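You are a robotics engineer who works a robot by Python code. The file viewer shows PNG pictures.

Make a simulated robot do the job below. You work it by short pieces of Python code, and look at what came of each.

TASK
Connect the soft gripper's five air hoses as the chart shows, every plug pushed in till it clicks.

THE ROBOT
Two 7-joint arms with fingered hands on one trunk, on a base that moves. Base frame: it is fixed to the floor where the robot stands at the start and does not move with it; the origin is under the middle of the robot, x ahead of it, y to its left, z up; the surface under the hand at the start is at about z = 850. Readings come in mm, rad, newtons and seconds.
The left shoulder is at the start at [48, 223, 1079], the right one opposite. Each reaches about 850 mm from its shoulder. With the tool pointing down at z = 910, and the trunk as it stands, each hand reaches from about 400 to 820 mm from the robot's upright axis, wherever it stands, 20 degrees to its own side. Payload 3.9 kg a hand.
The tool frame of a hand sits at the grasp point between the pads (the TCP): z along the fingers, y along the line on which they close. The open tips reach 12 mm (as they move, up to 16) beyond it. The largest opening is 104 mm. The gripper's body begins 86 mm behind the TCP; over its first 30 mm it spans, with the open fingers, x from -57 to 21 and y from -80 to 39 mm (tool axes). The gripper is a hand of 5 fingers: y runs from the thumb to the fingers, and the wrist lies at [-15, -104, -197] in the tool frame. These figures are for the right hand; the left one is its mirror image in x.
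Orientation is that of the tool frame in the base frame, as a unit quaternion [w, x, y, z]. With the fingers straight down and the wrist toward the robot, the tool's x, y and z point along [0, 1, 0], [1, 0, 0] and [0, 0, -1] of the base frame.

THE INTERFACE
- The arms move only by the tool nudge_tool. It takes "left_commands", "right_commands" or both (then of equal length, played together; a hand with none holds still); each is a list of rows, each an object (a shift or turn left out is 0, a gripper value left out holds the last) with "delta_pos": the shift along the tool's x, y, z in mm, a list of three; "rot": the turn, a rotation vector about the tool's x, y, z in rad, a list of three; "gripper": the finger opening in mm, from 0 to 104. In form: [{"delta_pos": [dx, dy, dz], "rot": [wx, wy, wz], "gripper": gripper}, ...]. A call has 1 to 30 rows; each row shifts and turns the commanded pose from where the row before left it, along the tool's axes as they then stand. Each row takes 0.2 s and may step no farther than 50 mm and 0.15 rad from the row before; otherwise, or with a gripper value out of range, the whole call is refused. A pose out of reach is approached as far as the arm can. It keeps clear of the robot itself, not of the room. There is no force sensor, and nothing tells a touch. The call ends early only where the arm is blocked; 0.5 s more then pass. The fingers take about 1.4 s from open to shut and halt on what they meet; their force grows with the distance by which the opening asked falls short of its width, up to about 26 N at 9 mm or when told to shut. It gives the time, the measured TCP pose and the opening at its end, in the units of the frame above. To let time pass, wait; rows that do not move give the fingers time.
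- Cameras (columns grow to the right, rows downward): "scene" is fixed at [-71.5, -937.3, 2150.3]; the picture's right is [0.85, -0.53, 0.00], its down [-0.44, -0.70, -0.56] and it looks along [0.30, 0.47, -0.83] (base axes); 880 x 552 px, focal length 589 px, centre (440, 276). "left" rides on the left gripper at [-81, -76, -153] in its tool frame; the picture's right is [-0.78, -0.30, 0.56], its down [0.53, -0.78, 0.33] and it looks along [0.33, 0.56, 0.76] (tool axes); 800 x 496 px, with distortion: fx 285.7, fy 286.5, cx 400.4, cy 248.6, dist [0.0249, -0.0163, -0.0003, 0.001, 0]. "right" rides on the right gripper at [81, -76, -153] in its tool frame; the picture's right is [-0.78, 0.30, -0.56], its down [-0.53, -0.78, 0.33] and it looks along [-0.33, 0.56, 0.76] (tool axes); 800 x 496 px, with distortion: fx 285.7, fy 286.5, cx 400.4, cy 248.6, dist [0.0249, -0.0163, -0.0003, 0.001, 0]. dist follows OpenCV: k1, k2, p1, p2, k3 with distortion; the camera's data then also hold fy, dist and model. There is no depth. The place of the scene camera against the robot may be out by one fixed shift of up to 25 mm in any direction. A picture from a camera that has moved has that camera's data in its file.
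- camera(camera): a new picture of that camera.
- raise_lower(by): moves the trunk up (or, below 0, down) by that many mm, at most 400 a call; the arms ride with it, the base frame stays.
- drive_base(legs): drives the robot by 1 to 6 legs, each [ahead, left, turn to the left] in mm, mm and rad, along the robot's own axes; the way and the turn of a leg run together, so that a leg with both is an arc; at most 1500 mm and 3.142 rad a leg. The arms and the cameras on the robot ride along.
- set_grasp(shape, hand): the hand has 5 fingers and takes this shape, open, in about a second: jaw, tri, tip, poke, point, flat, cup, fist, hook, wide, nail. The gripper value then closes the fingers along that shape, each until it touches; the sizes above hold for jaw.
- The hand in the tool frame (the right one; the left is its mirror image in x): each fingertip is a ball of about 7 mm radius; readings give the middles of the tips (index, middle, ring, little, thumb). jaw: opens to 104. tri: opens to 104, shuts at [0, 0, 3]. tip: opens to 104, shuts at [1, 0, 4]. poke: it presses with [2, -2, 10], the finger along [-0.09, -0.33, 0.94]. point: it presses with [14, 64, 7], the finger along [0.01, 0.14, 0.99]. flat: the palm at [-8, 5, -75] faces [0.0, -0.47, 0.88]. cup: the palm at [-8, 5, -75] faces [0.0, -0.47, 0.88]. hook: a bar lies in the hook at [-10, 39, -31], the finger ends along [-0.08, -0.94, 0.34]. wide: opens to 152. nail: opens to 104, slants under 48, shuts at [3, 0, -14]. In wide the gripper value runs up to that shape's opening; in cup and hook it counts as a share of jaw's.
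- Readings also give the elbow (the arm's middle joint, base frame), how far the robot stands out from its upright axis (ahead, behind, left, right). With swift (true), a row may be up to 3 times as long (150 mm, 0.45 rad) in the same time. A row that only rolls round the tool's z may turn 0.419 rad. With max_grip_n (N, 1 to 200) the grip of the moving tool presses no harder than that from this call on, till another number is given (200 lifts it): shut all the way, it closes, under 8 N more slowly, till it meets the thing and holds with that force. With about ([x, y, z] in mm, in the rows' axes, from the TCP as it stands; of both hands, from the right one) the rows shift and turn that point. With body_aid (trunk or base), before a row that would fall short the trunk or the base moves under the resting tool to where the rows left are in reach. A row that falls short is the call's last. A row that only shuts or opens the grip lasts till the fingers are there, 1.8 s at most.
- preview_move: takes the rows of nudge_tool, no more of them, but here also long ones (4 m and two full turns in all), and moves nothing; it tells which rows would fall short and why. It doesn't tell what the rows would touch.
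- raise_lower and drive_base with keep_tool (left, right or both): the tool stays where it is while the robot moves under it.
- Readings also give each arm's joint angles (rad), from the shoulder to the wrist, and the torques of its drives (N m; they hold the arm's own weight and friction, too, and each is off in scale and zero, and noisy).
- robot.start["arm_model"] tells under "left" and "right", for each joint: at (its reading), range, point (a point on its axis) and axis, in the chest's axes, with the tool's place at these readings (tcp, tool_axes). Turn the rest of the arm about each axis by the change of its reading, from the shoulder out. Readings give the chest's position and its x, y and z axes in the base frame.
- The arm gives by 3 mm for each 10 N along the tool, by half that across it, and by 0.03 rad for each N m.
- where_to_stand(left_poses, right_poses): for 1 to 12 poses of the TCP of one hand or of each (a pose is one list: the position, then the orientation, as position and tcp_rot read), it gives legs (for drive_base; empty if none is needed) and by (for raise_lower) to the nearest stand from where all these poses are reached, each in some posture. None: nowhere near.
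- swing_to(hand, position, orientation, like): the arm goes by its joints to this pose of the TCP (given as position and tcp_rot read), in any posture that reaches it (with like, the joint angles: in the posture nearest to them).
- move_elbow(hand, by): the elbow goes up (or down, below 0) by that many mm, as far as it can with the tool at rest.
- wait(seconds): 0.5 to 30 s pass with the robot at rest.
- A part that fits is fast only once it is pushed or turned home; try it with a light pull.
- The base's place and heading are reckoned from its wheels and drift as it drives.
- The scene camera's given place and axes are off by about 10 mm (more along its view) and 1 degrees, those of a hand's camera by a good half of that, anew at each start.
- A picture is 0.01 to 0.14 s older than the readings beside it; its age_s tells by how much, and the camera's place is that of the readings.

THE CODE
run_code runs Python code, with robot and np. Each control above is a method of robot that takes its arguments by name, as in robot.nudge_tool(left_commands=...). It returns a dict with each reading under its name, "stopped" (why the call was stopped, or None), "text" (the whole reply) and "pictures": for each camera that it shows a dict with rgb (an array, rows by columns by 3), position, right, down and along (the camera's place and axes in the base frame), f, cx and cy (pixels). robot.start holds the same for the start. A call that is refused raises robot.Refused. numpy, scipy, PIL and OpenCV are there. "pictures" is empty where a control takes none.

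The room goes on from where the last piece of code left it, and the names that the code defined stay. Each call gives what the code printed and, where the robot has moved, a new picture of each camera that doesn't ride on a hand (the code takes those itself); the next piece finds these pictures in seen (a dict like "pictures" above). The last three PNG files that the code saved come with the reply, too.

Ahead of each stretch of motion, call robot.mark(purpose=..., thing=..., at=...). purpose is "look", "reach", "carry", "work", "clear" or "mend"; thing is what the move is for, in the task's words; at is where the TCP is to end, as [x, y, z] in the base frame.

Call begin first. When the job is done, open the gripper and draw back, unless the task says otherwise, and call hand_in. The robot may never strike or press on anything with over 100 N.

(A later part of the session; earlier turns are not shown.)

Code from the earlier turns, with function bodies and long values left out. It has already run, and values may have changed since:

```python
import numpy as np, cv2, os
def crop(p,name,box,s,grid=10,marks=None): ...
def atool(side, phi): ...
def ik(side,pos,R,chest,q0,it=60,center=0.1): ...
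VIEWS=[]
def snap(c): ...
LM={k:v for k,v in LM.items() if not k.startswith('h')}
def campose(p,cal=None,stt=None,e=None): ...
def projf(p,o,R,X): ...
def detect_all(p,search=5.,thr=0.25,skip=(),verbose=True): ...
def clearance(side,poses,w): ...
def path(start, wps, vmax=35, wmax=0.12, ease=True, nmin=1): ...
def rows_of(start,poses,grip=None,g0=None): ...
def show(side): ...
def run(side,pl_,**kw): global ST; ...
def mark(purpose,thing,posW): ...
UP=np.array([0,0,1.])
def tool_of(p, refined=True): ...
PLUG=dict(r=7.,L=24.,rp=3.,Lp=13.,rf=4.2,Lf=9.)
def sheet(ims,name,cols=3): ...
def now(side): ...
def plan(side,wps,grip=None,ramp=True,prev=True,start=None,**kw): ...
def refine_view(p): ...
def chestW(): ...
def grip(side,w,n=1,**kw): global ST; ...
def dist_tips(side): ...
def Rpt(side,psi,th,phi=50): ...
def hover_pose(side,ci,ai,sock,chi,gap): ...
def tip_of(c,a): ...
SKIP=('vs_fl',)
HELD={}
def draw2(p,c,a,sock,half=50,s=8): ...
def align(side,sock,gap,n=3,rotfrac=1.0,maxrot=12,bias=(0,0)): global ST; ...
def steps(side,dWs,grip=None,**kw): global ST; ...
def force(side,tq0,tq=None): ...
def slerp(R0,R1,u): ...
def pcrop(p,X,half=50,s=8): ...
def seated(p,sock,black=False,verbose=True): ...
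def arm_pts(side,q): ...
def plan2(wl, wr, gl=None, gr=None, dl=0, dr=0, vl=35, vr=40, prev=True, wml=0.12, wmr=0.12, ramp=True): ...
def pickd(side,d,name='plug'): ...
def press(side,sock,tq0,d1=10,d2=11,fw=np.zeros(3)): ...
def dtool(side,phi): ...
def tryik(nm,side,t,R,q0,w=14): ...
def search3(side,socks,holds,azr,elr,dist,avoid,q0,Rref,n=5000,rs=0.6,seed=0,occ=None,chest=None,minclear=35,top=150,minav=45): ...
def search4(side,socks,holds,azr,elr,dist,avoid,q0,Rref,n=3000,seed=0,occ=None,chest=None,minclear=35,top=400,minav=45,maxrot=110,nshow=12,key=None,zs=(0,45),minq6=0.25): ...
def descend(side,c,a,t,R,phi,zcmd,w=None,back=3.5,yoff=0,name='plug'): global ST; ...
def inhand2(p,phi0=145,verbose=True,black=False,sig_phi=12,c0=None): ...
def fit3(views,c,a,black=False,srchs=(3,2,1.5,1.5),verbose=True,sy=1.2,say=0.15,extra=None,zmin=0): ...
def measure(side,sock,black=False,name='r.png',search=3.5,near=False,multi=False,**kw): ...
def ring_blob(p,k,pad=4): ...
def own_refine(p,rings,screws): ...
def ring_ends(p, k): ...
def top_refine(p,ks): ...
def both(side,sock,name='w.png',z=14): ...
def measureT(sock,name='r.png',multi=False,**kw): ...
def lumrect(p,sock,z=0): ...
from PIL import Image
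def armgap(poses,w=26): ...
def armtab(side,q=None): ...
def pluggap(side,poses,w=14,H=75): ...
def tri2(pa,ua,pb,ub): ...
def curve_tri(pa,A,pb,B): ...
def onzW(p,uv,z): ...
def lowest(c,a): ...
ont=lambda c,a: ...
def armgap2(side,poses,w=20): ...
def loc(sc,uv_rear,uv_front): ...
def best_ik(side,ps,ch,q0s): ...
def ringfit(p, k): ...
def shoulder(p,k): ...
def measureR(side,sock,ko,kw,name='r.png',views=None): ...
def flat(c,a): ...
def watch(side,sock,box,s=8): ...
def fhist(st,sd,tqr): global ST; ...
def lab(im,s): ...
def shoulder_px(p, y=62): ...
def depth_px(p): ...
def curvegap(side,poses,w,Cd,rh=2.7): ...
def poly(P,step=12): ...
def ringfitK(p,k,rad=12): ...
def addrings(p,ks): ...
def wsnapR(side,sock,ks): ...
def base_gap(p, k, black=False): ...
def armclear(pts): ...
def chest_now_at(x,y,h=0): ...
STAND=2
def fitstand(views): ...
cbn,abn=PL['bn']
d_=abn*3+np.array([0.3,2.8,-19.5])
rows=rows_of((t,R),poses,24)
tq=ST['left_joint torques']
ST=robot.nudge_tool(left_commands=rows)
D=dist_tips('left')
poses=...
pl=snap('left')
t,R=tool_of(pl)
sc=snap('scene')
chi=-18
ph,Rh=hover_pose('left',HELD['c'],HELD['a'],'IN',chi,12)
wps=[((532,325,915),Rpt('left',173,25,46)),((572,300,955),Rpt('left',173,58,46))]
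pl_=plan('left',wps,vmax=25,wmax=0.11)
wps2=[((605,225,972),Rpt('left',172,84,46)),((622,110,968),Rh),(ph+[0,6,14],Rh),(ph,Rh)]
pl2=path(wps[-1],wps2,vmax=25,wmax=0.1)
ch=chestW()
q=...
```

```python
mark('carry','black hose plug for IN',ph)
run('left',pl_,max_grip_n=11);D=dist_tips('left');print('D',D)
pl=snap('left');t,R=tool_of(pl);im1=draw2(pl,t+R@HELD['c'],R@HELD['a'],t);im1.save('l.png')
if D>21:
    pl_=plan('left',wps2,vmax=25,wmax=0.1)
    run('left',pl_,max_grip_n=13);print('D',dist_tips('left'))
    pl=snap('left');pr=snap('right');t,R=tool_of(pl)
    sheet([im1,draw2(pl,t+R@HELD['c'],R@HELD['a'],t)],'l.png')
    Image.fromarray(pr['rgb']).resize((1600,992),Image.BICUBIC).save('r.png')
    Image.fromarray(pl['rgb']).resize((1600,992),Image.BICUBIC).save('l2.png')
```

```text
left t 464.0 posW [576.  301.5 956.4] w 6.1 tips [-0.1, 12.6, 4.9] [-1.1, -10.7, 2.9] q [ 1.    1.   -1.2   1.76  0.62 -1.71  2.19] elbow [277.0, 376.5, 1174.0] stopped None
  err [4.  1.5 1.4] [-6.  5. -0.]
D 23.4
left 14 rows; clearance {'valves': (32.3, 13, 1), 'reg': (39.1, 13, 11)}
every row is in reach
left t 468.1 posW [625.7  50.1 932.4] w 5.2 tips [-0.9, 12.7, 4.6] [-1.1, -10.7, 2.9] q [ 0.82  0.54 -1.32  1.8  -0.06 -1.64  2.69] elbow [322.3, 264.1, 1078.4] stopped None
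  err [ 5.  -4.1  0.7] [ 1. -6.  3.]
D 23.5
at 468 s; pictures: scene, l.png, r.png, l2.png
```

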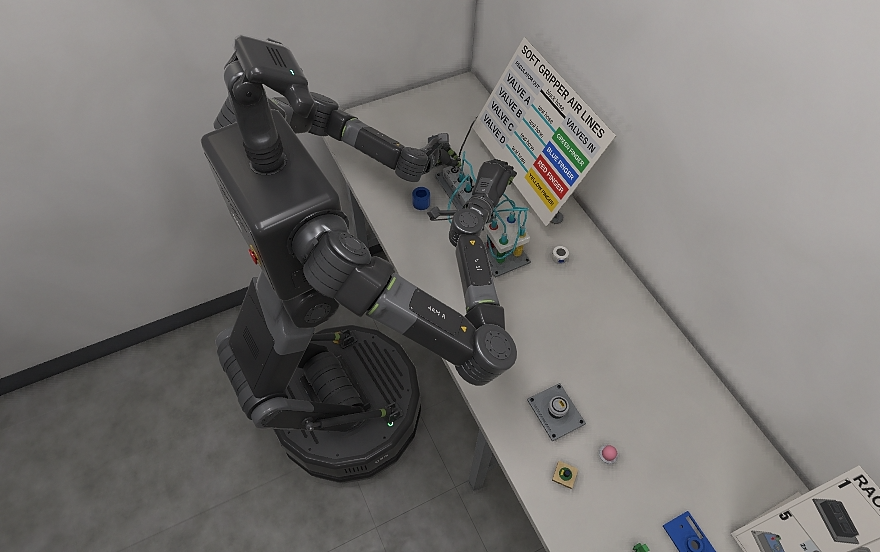

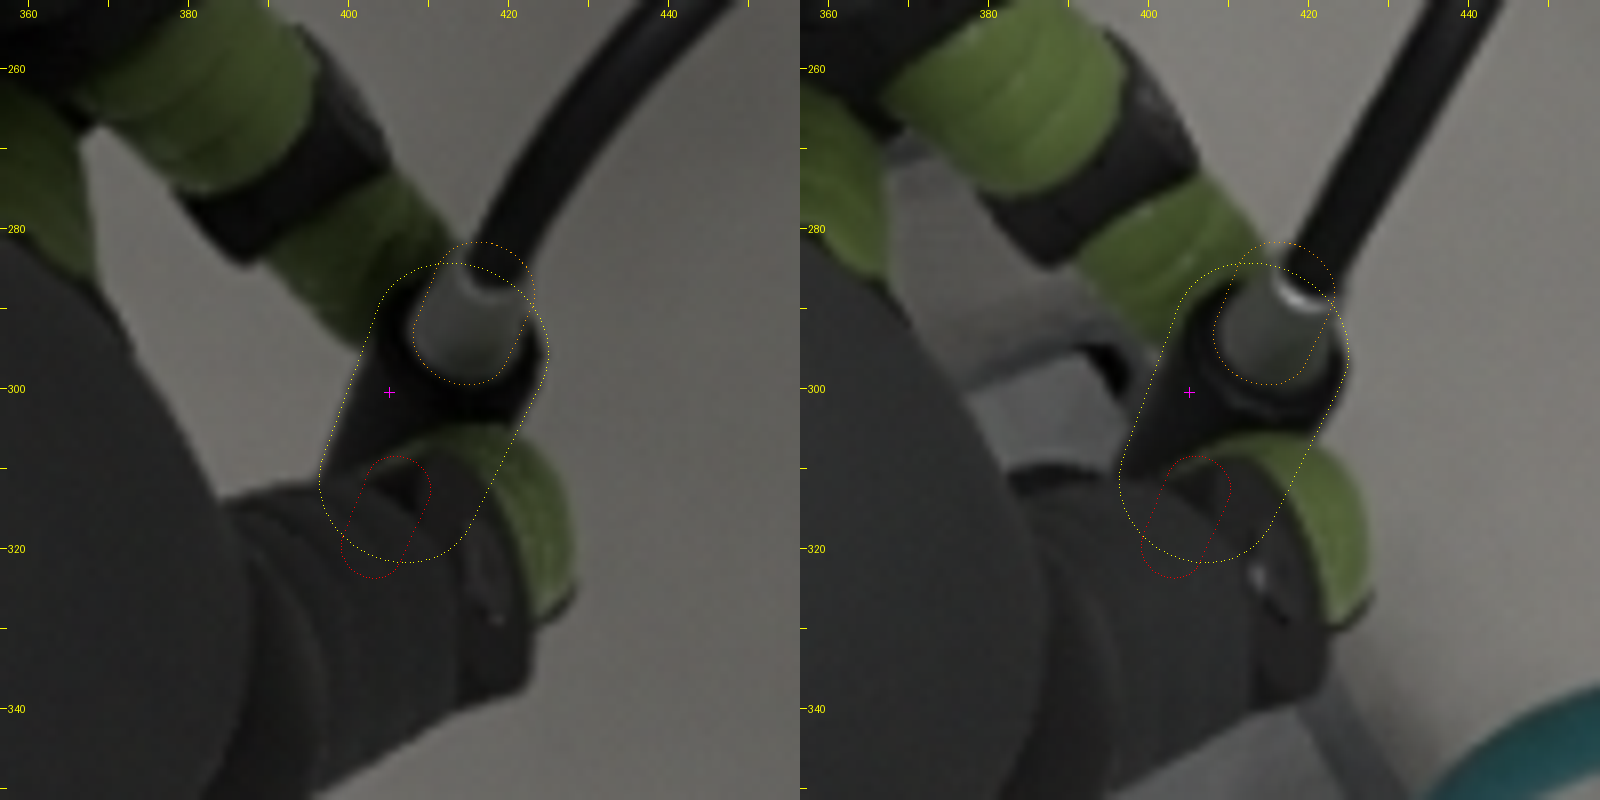

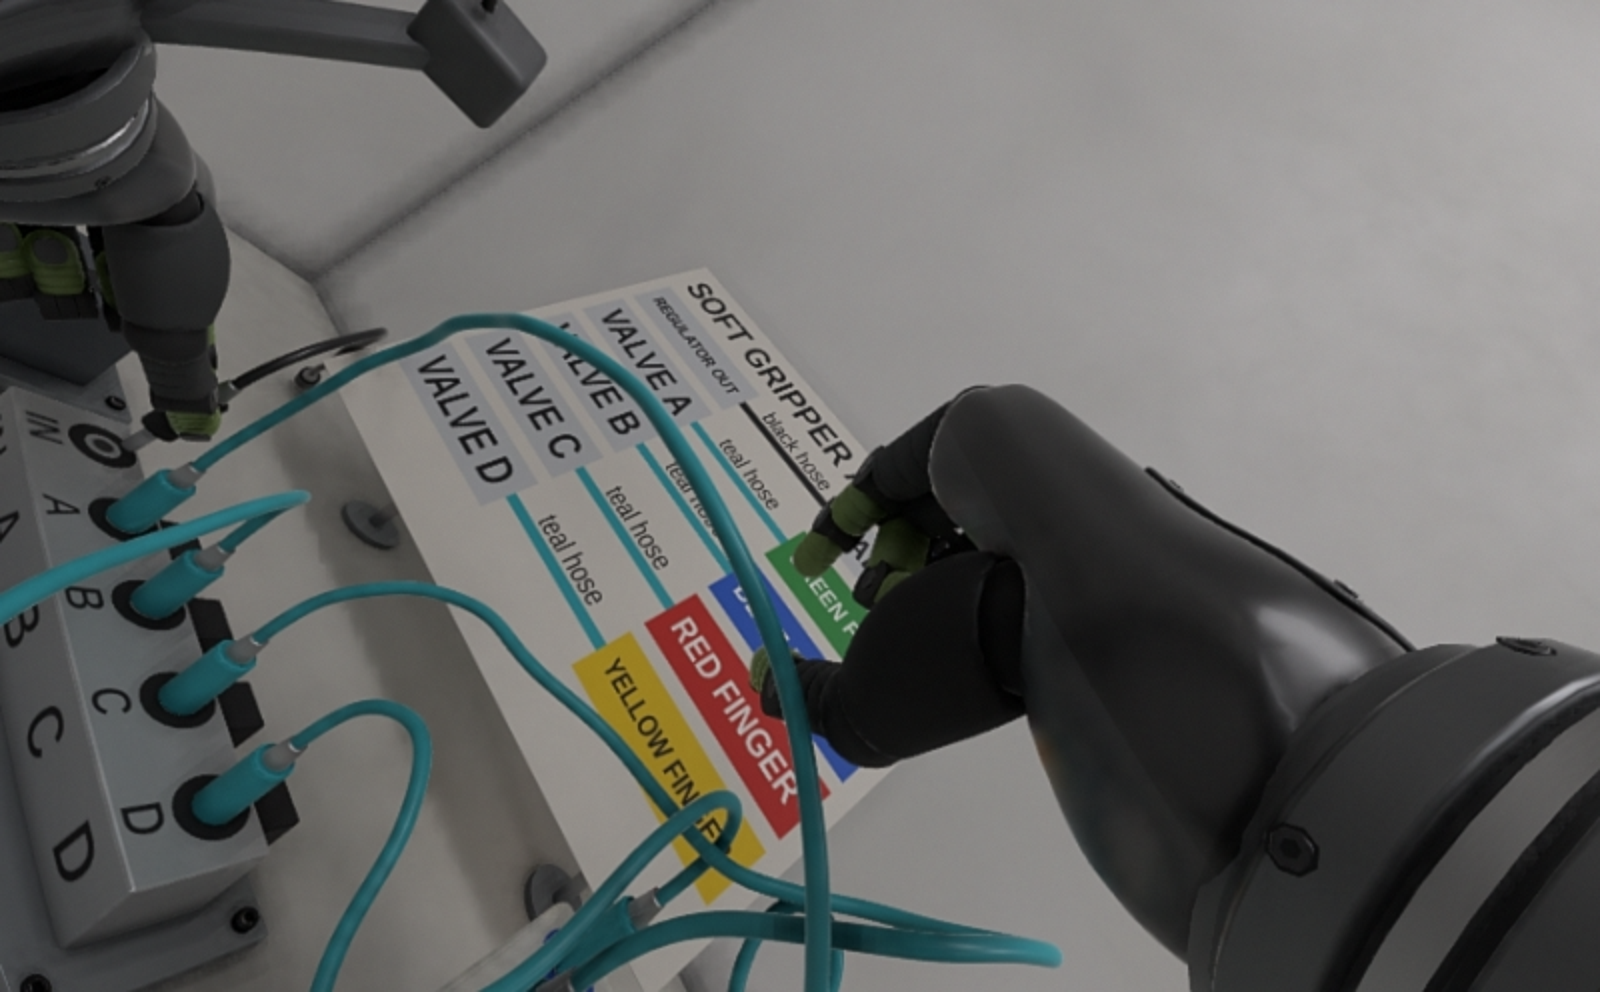

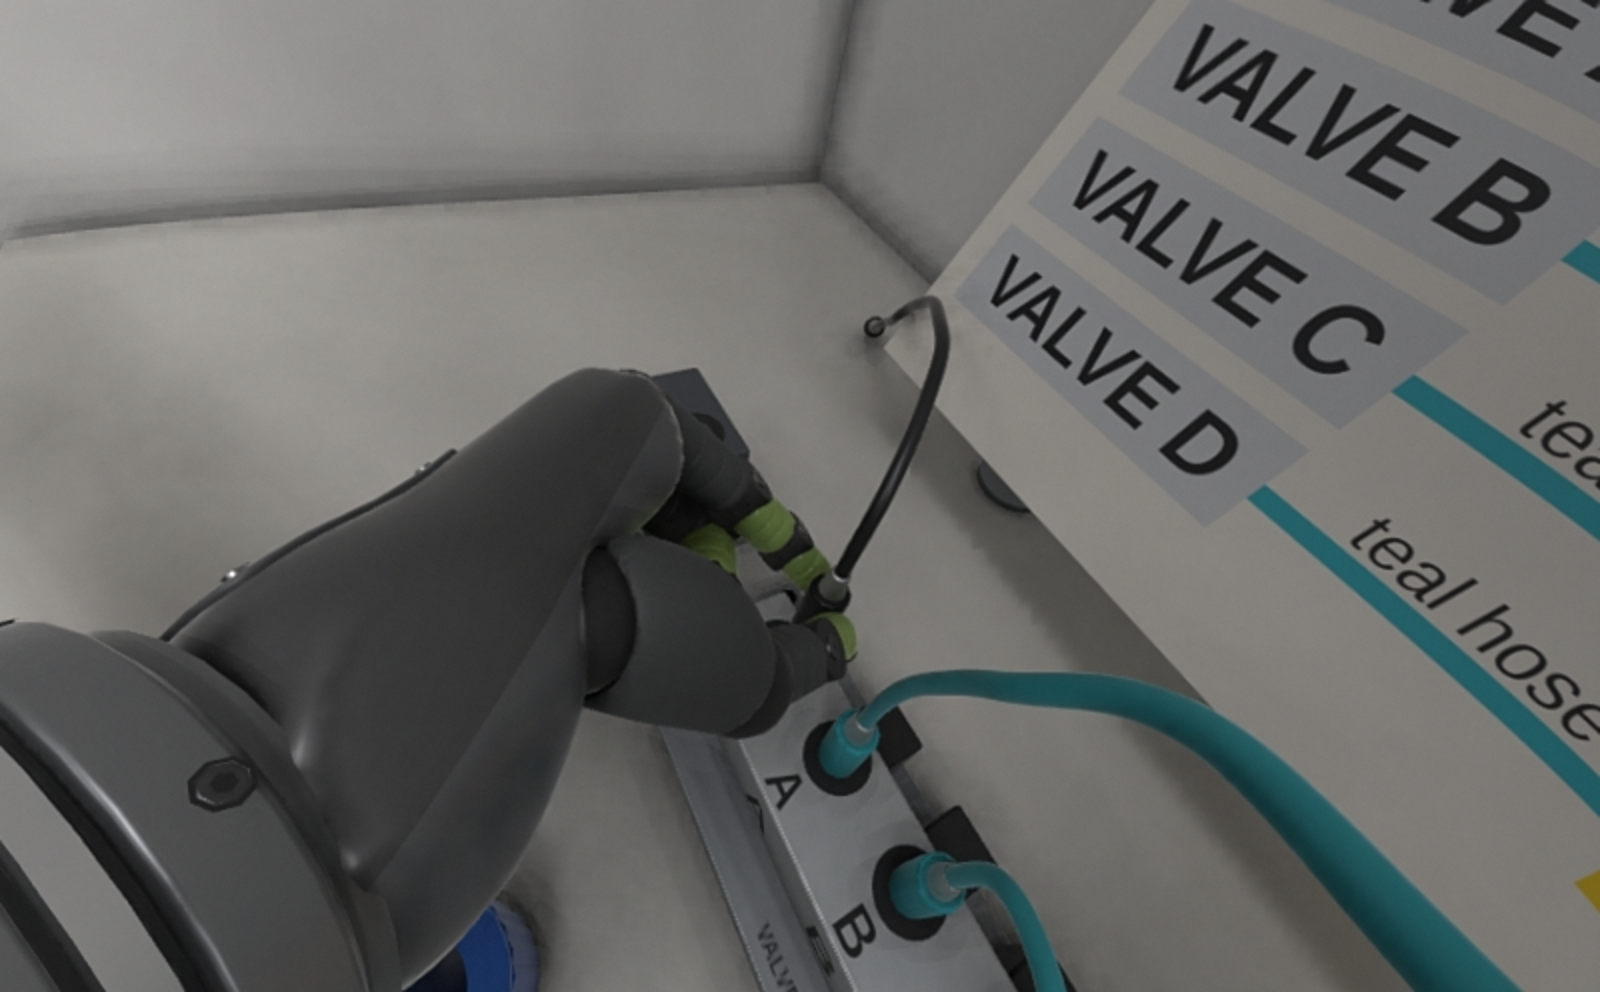

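```python
def measureK(side,sock,ko,kw,name='r.png',views=None,srch=3.5,stand=False):
    other='left' if side=='right' else 'right'
    po,pw=views or (snap(side),snap(other))
    for p,ks in((po,ko),(pw,kw)):
        prev=[q for q in VIEWS[:p['id']] if q['cam']==p['cam'] and q['stand']==p['stand'] and q.get('obs')]
        if not views and prev and np.linalg.norm(np.array(prev[-1]['position'])-p['position'])<40: p['e']=prev[-1]['e'].copy()
        detect_all(p,srch,skip=SKIP+(sock,),verbose=False);addrings(p,ks)
    if stand: fitstand([q for q in VIEWS if q['stand']==STAND and q['cam']!='scene'])
    t,R=tool_of(po);c,a=fit3([po,pw],t+R@HELD['c'],R@HELD['a'],True,zmin=LM[sock][2]+0.5)
    HELD['c'],HELD['a']=(c-t)@R,a@R;HELD['w']=(c,a);HELD['views']=(po,pw);HELD['tool']=(t,R)
    print('tip-sock',(tip_of(c,a)-LM[sock]).round(2),'tilt',np.degrees(np.arccos(-a[2])).round(1),'D',dist_tips(side),list(po['obs']),list(pw['obs']))
    sheet([draw2(pw,c,a,LM[sock],half=40,s=10),draw2(po,c,a,LM[sock],half=40,s=10)],name);return c,a
print(ringfitK(pl,'A'),ringfitK(pl,'B'),projf(pl,*campose(pl),np.array([LM['A'],LM['B']]))[0])
c,a=measureK('left','IN',['A','B'],['A','B','C','D'],views=(pl,pr),stand=True)
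```

```text
None None [[423.776 380.8  ]
 [460.656 448.355]]
  view 363 n 3 res [0.8 0.4 0.3] e [-2.1  1.7  0.5] [ 0.35  0.63 -0.22]
stand [-3.617  9.47   0.009] sd [0.7 0.7 2. ] rms 0.35
fit n [17, 18, 12, 0] rms 1.07 axis [-0.042  0.065 -0.997] in tool [ 2.6  5.3 15.8] phi 40.2 ay 0.045 along 10.7 out 6.9
tip-sock [9.84 2.35 3.36] tilt 4.5 D 23.5 [] ['B', 'C', 'D']
at 468 s; pictures: r.png
```

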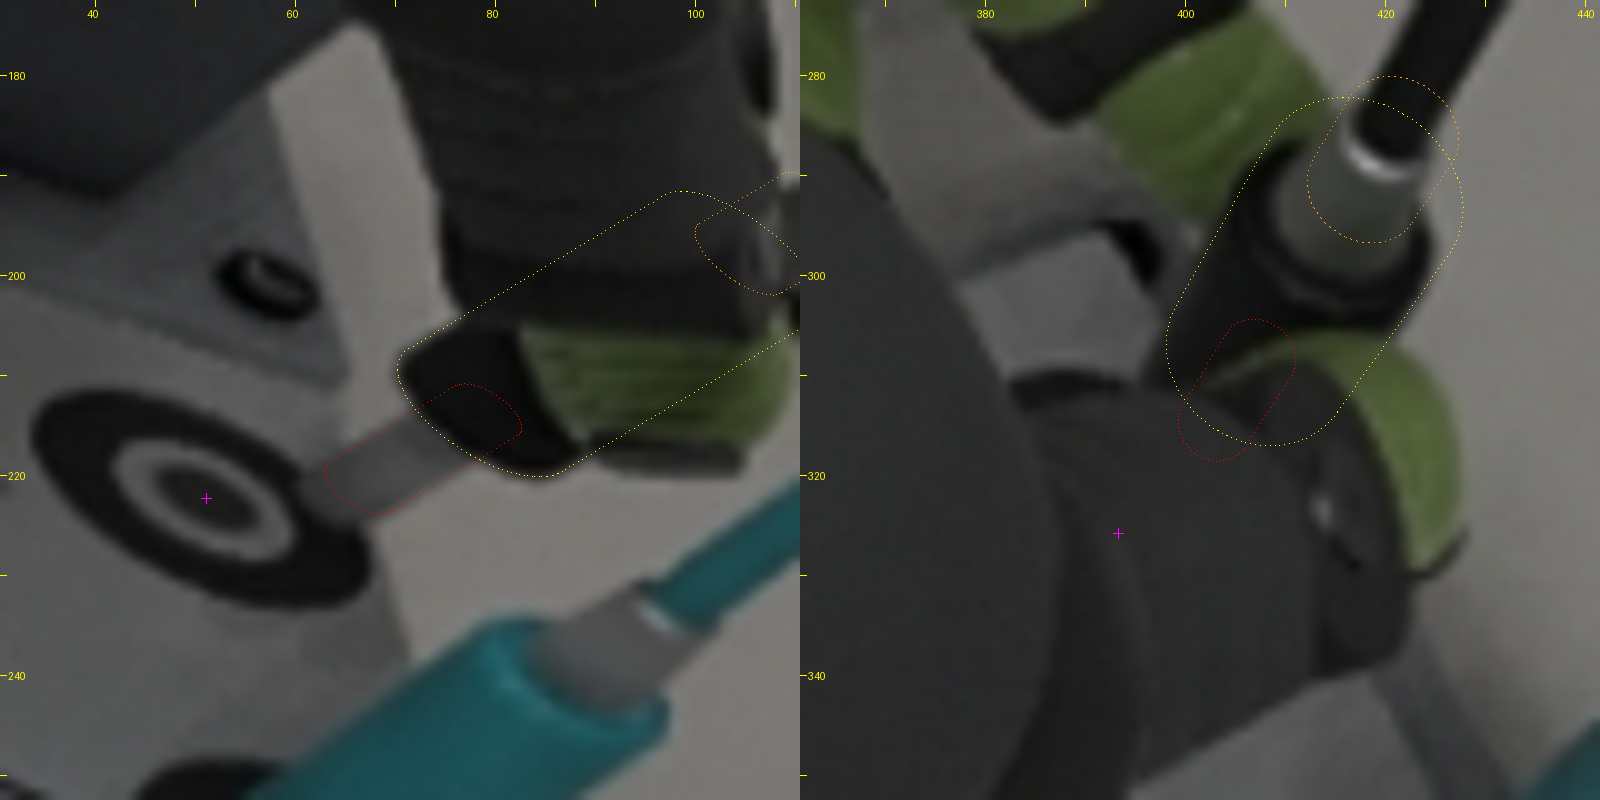

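```python
pl['obs']={'A':np.array([419,379.5]),'B':np.array([458,446.])}
vs=[q for q in VIEWS if q['stand']==STAND and q['cam']!='scene']
fitstand(vs)
for it in range(2):
    for k in 'AB':
        r=ringfitK(pl,k);print(k,r)
        if r: pl['obs'][k]=r[0]
    fitstand(vs)
HELD['c']=np.array([0.8,-0.3,6.8]);HELD['a']=atool('left',42)
refine_view(pl);refine_view(pr)
t,R=tool_of(pl);c,a=fit3([pl,pr],t+R@HELD['c'],R@HELD['a'],True,zmin=LM['IN'][2]+0.5)
print('tip-sock',(tip_of(c,a)-LM['IN']).round(2))
sheet([draw2(pr,c,a,LM['IN']+UP*10,half=45,s=10),draw2(pl,c,a,LM['IN'],half=45,s=10)],'r.png')
print(PLUG)
```

```text
stand [-3.542  9.196  0.006] sd [0.6 0.6 2.2] rms 1.36
A (array([418.459, 377.842]), 65, array([-2.11, -1.44, -0.29]))
B (array([454.737, 444.999]), 64, array([-2.7 , -1.2 , -0.36]))
stand [-3.034  8.605  0.009] sd [0.7 0.6 1.9] rms 0.54
A (array([418.46 , 377.874]), 67, array([-0.03, -0.08, -0.2 ]))
B (array([454.747, 444.935]), 65, array([-0.  ,  0.01, -0.2 ]))
stand [-3.064  8.607  0.009] sd [0.7 0.6 1.9] rms 0.53
  view 362 n 2 res [0.4 0.3] e [-0.8  1.2 -0.9] [1.59 0.75 0.02]
  view 363 n 3 res [0.5 0.4 0.1] e [-0.4  0.   1.3] [-0.25 -0.23 -0.32]
fit n [18, 23, 18, 9] rms 1.01 axis [-0.167 -0.045 -0.985] in tool [ 2.7 -1.   7.8] phi 35.2 ay -0.098 along 5.6 out 1.2
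tip-sock [ 1.06 -7.27  8.86]
{'r': 6.9, 'L': 25.2, 'rp': 2.8, 'Lp': 12.5, 'rf': 3.8, 'Lf': 8.2}
at 468 s; pictures: r.png
```

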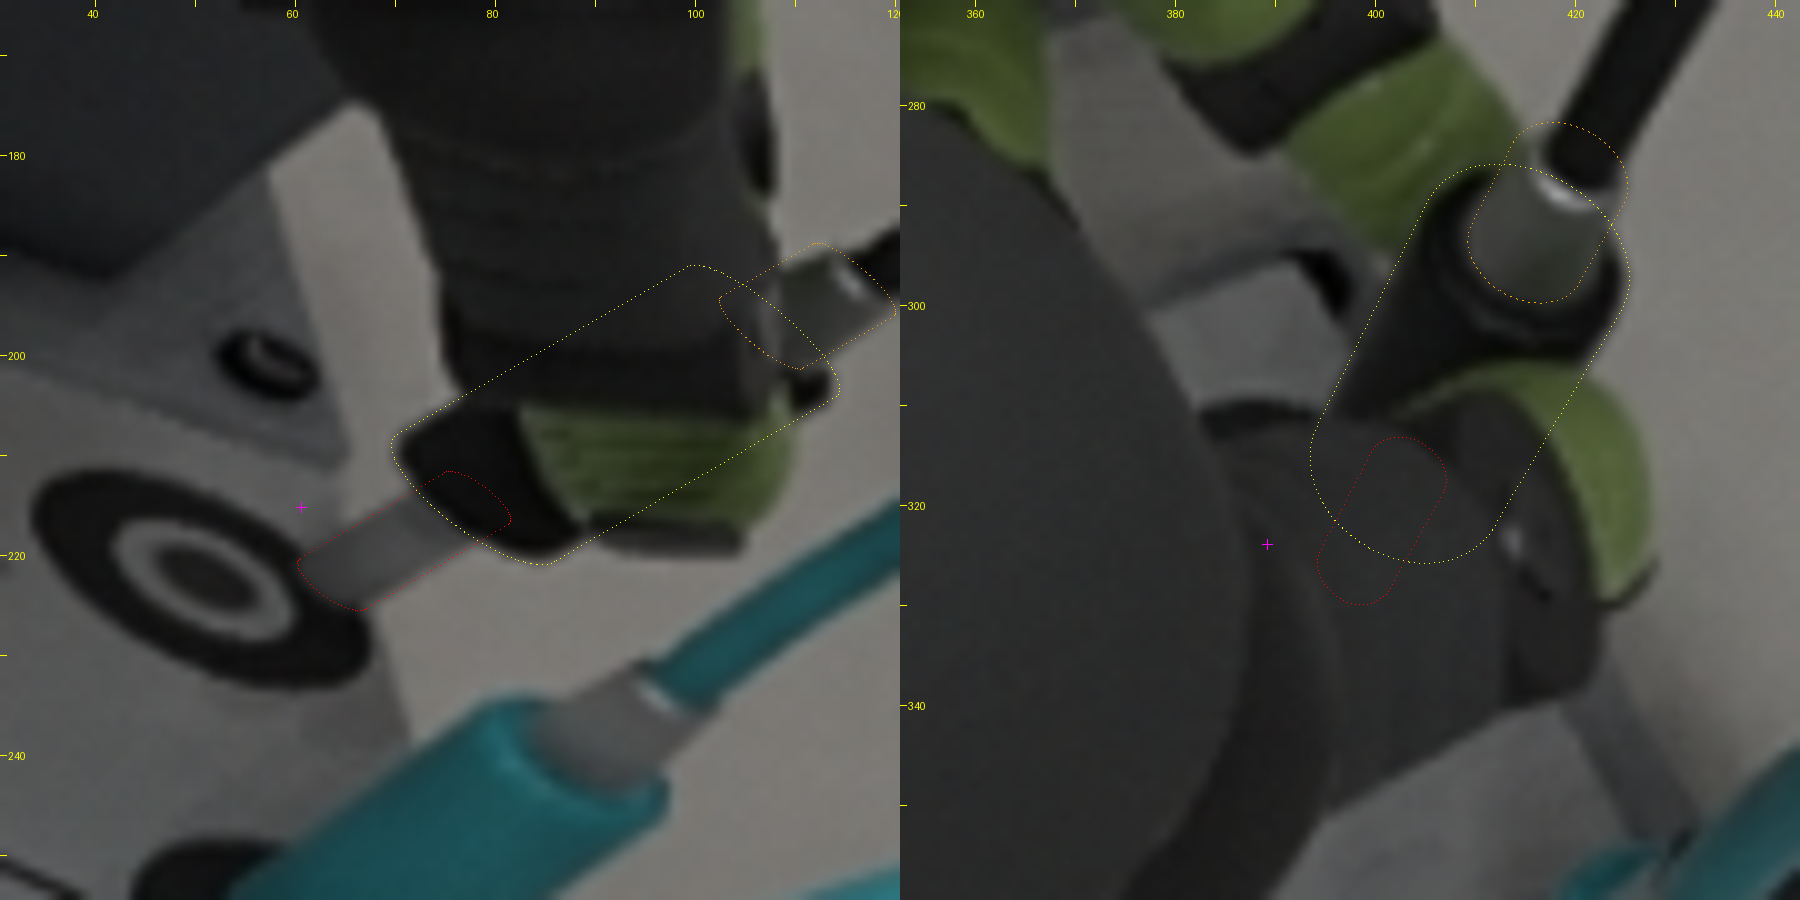

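```python
HELD['c'],HELD['a']=(c-t)@R,a@R;HELD['w']=(c,a);HELD['tool']=(t,R)
P_=hover_pose('left',HELD['c'],HELD['a'],'IN',-18,-12.5);print(clearance('left',[P_],22),pluggap('left',[P_],22,H=130));print(ik('left',*P_,chestW(),ST['left_joint angles'],center=0.0)[:3])
mark('carry','black hose plug for IN',now('left')[0]+[0,6,-4])
align('left','IN',5)
c,a=measureK('left','IN',['A','B'],['A','B','C','D'])
```

```text
{'valves': (8.0, 0, 1), 'reg': (29.1, 0, 11), 'ring': (26.7, 0, 19)} {'A': (11, 14)}
(array([ 0.752,  0.543, -1.416,  1.749, -0.315, -1.594,  2.84 ]), np.float64(2.667248361277535e-13), np.float64(0.16246727249130322))
align: shift [-1.1  7.3 -3.9] turn [ 2.6 -9.6  0. ] {'valves': (25.9, 0, 1), 'reg': (34.2, 0, 11)}
left t 469.4 posW [619.2  54.9 928.4] w 5.8 tips [-0.4, 12.7, 4.3] [-0.2, -11.1, 3.3] q [ 0.66  0.54 -1.26  1.8  -0.36 -1.6   2.7 ] elbow [291.9, 261.7, 1043.7] stopped None
  view 364 n 2 res [0.8 0.5] e [-0.7  1.8  0. ] [1.71 0.94 0.19]
  view 365 n 4 res [0.5 0.7 0.1 0.2] e [ 0.1 -0.2  1.3] [-0.04 -0.28 -0.4 ]
fit n [19, 18, 14, 5] rms 1.09 axis [-0.043  0.024 -0.999] in tool [ 3.8 -0.7  7.8] phi 33.0 ay -0.085 along 5.7 out 1.1
tip-sock [-2.39  2.4   5.16] tilt 2.8 D 23.8 ['A', 'B'] ['A', 'B', 'C', 'D']
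at 470 s; pictures: scene, r.png
```

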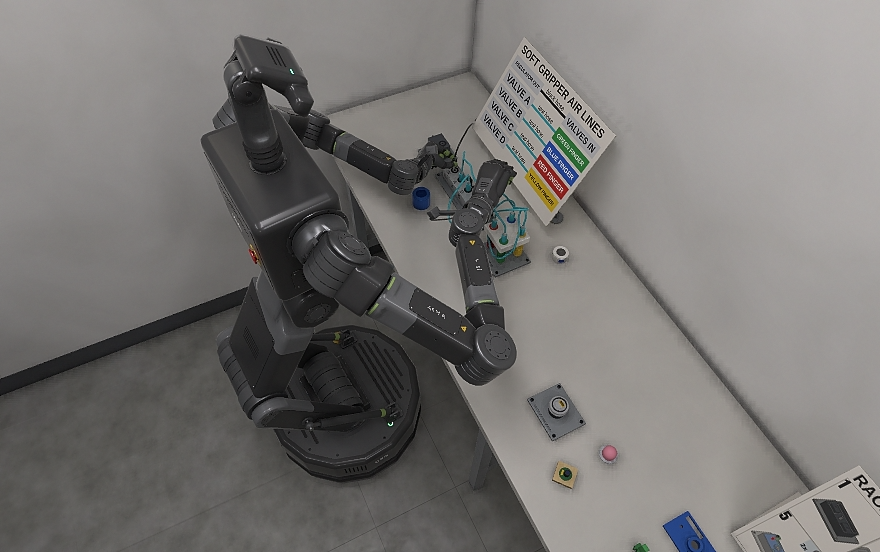

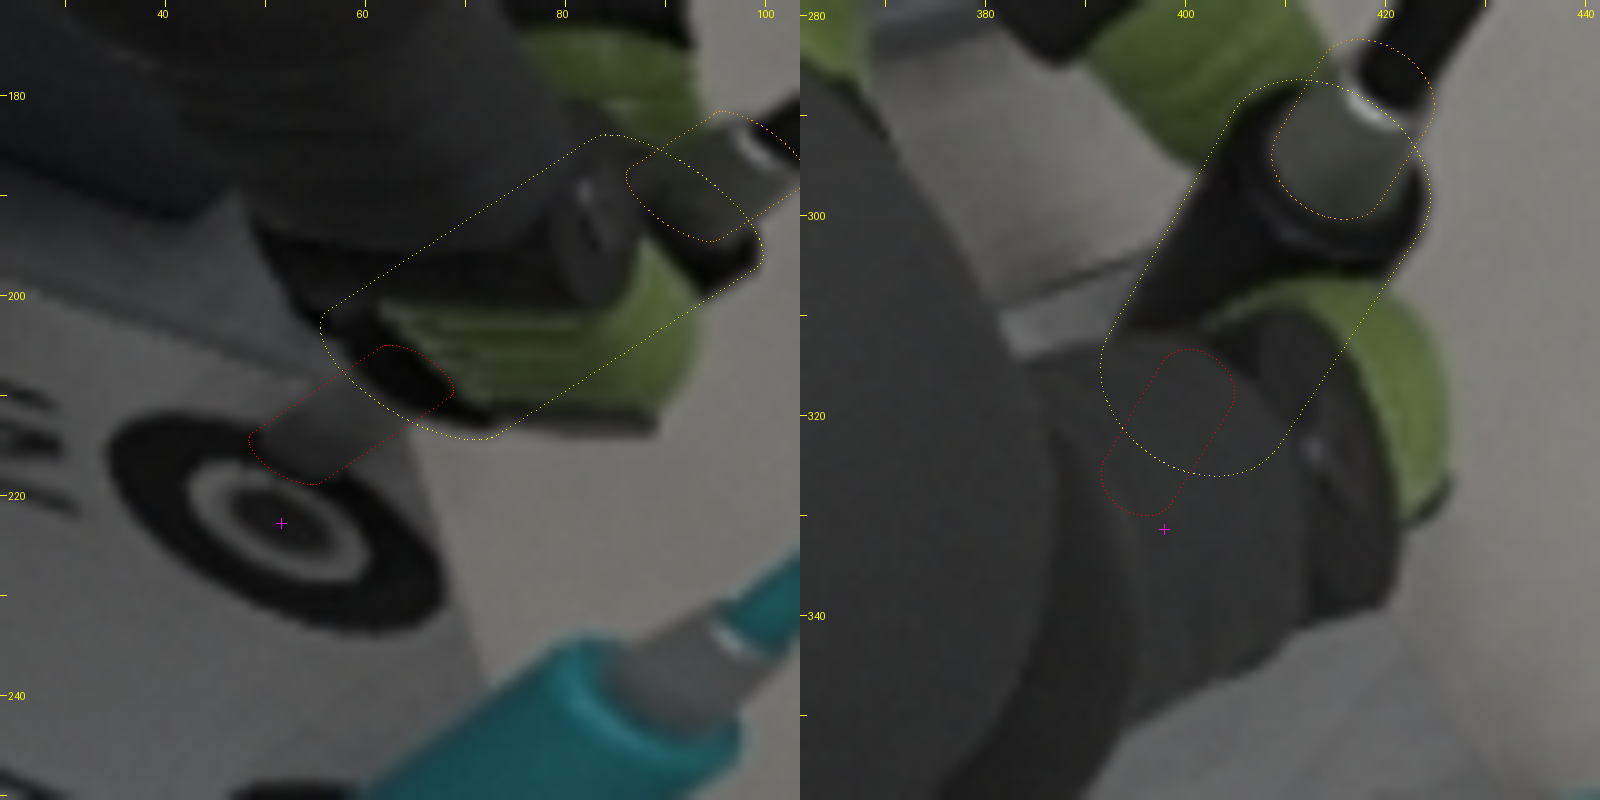

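```python
align('left','IN',2.5,n=2,rotfrac=0.5)
c,a=measureK('left','IN',['A','B'],['A','B','C','D'])
```

```text
align: shift [ 2.4 -2.4 -2.7] turn [-0.7 -1.2 -0. ] {'valves': (24.3, 0, 1), 'reg': (33.5, 0, 11)}
left t 470.3 posW [622.   53.9 926.3] w 5.8 tips [-0.4, 12.7, 4.3] [-0.2, -11.1, 3.3] q [ 0.61  0.51 -1.2   1.78 -0.43 -1.56  2.69] elbow [277.3, 258.3, 1034.1] stopped None
  view 366 n 2 res [0.8 0.5] e [-0.4  1.  -0.5] [1.21 0.74 0.73]
  view 367 n 5 res [0.1 0.5 0.8 0.2 0.3] e [ 0.3 -0.3  1.1] [-0.04 -0.29 -0.37]
fit n [19, 20, 13, 5] rms 0.96 axis [ 0.007  0.039 -0.999] in tool [ 3.6 -0.5  7.8] phi 33.7 ay -0.056 along 5.5 out 1.2
tip-sock [1.32 0.47 3.5 ] tilt 2.3 D 23.8 ['A', 'B'] ['vs_fr', 'A', 'B', 'C', 'D']
at 470 s; pictures: scene, r.png
```

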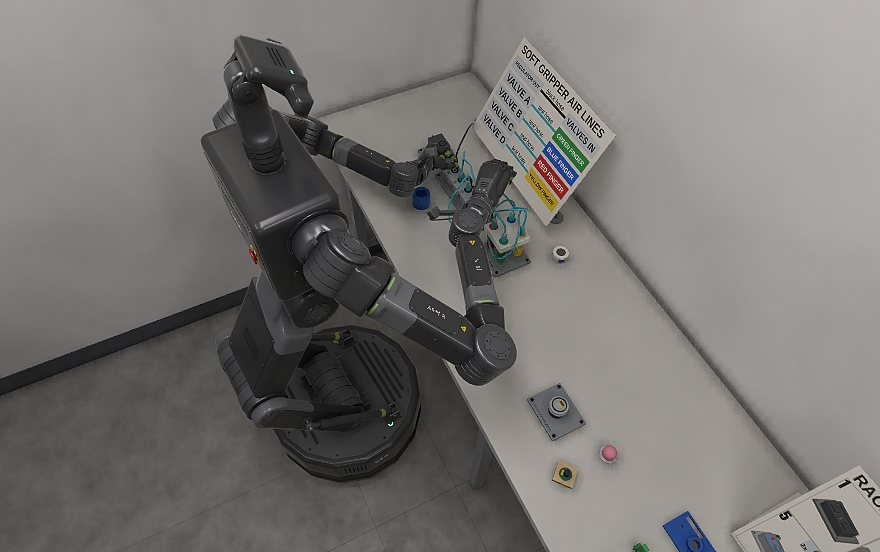

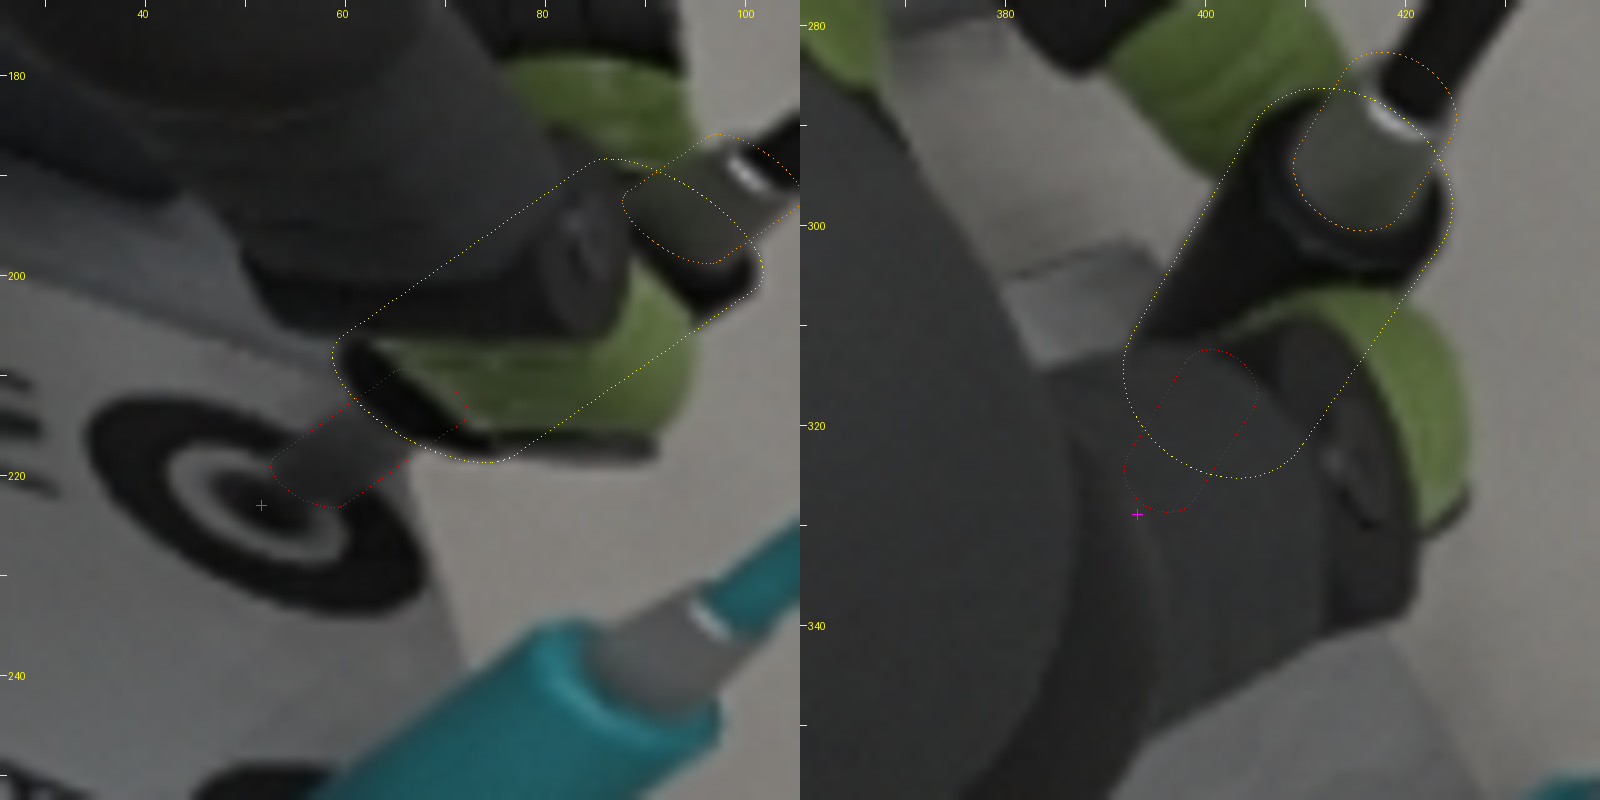

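```python
tq0=list(ST['left_joint torques'])
mark('work','black hose plug for IN',now('left')[0]-UP*16)
steps('left',[[-1.1,-0.1,-2],[0,0,-3.5],[0,0,-4]]);print(force('left',tq0))
c,a=measureK('left','IN',['A','B'],['A','B','C','D'])
```

```text
left t 471.5 posW [619.7  53.8 919.3] w 4.2 tips [0.3, 11.6, 5.2] [-0.2, -11.1, 3.3] q [ 0.6   0.51 -1.2   1.77 -0.44 -1.55  2.7 ] elbow [277.8, 253.8, 1030.0] stopped None
  asked [-1.1 -0.1 -9.5] moved [-1.24 -0.2  -8.4 ] turn [-2. -3.  3.] tq [9.81, 1.86, 3.49, 3.17, -0.52, 0.1, -0.19]
(array([ 2. , -1.2,  2.1]), 3.3)
  view 368 n 2 res [0.6 0.5] e [0.1 1.5 0.4] [ 0.93 -0.06 -0.2 ]
  view 369 n 5 res [0.5 0.8 0.7 0.2 0.2] e [ 0.9 -0.5 -0.5] [ 0.37  0.22 -0.34]
fit n [17, 17, 2, 3] rms 1.12 axis [ 0.055  0.032 -0.998] in tool [ 3.1 -0.6  8.5] phi 36.3 ay -0.049 along 5.0 out 1.6
tip-sock [ 1.53  0.09 -3.69] tilt 3.6 D 22.8 ['A', 'B'] ['vs_fr', 'A', 'B', 'C', 'D']
at 472 s; pictures: scene, r.png
```

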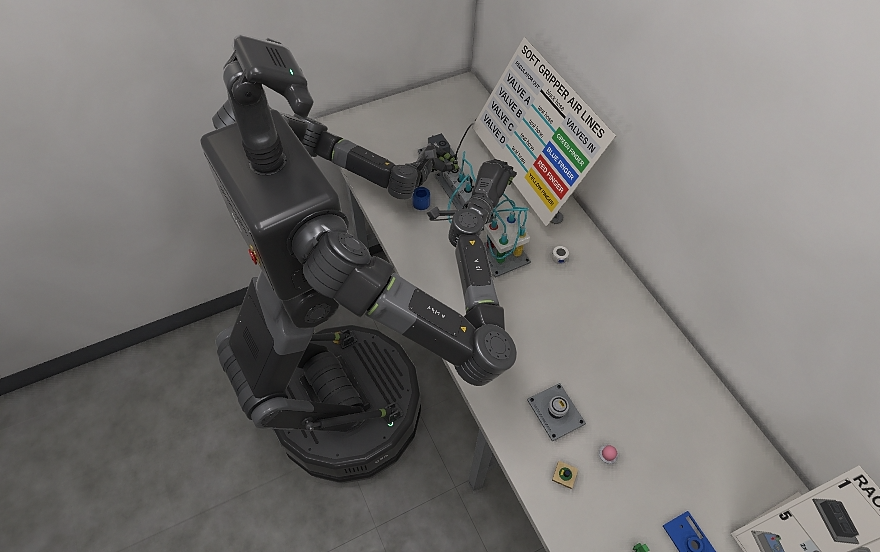

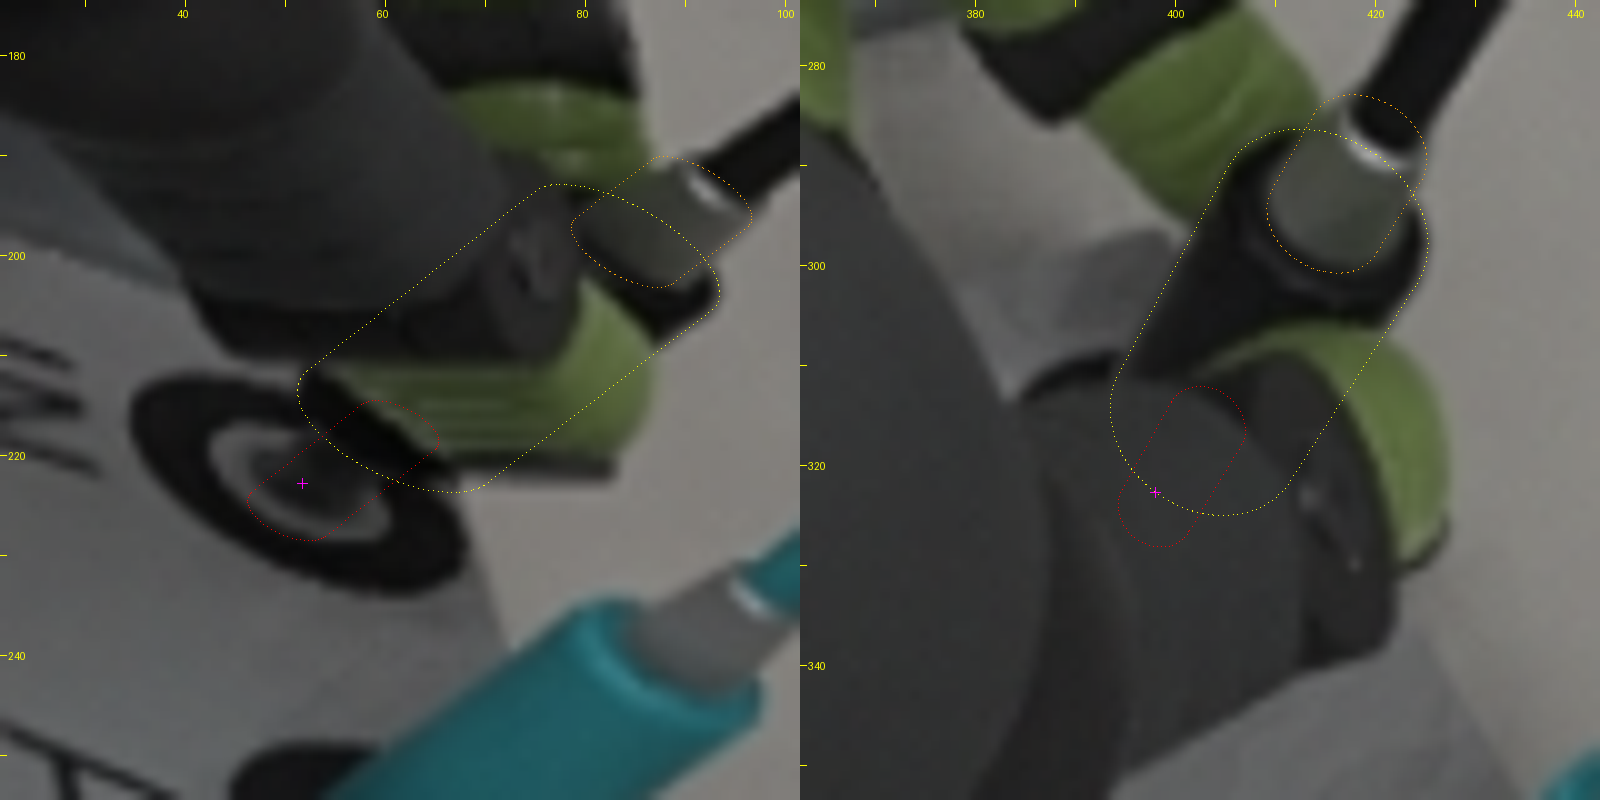

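```python
ims=[];box=(25,175,125,255)
steps('left',[[0.5,0,-3],[0.3,0,-3.5],[0,0,-3.5]],max_grip_n=18);F=force('left',tq0);watch('left','IN',box,7);lab(ims[-1],str(F[0]));print('>>',F,dist_tips('left'))
if F[1]<13 and dist_tips('left')>19.5:
    steps('left',[[0,0,-4],[0,0,-4],[0,0,-3],[0,0,0]],max_grip_n=21);F=force('left',tq0);watch('left','IN',box,7);lab(ims[-1],str(F[0]));print('>>',F,dist_tips('left'))
pl=snap('left');ims.append(crop(pl,None,(360,260,460,340),7))
sheet(ims,'w.png',2)
```

```text
left t 472.4 posW [618.9  52.9 913.2] w 6.0 tips [-2.0, 12.6, 4.9] [-1.3, -10.7, 3.5] q [ 0.58  0.5  -1.2   1.75 -0.46 -1.54  2.72] elbow [276.4, 251.2, 1030.7] stopped None
  asked [  0.8   0.  -10. ] moved [-1.13 -0.38 -5.75] turn [ 1. -6. -1.] tq [6.85, 1.59, 1.58, 1.4, 0.53, 0.16, -0.35]
>> (array([ 0.3, -0.2,  9.1]), 9.3) 23.4
left t 473.3 posW [618.9  53.6 906.9] w 6.0 tips [-1.6, 12.4, 5.3] [-2.4, -8.6, 2.3] q [ 0.57  0.5  -1.21  1.72 -0.48 -1.52  2.74] elbow [273.2, 248.7, 1026.7] stopped None
  asked [  0   0 -11] moved [ 1.72  0.27 -6.65] turn [ -0. -10.   0.] tq [3.23, 1.26, -0.41, -0.37, 2.16, 0.51, -0.63]
>> (array([-1.4,  1.1, 17.1]), 16.3) 21.2
at 473 s; pictures: scene, w.png
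```

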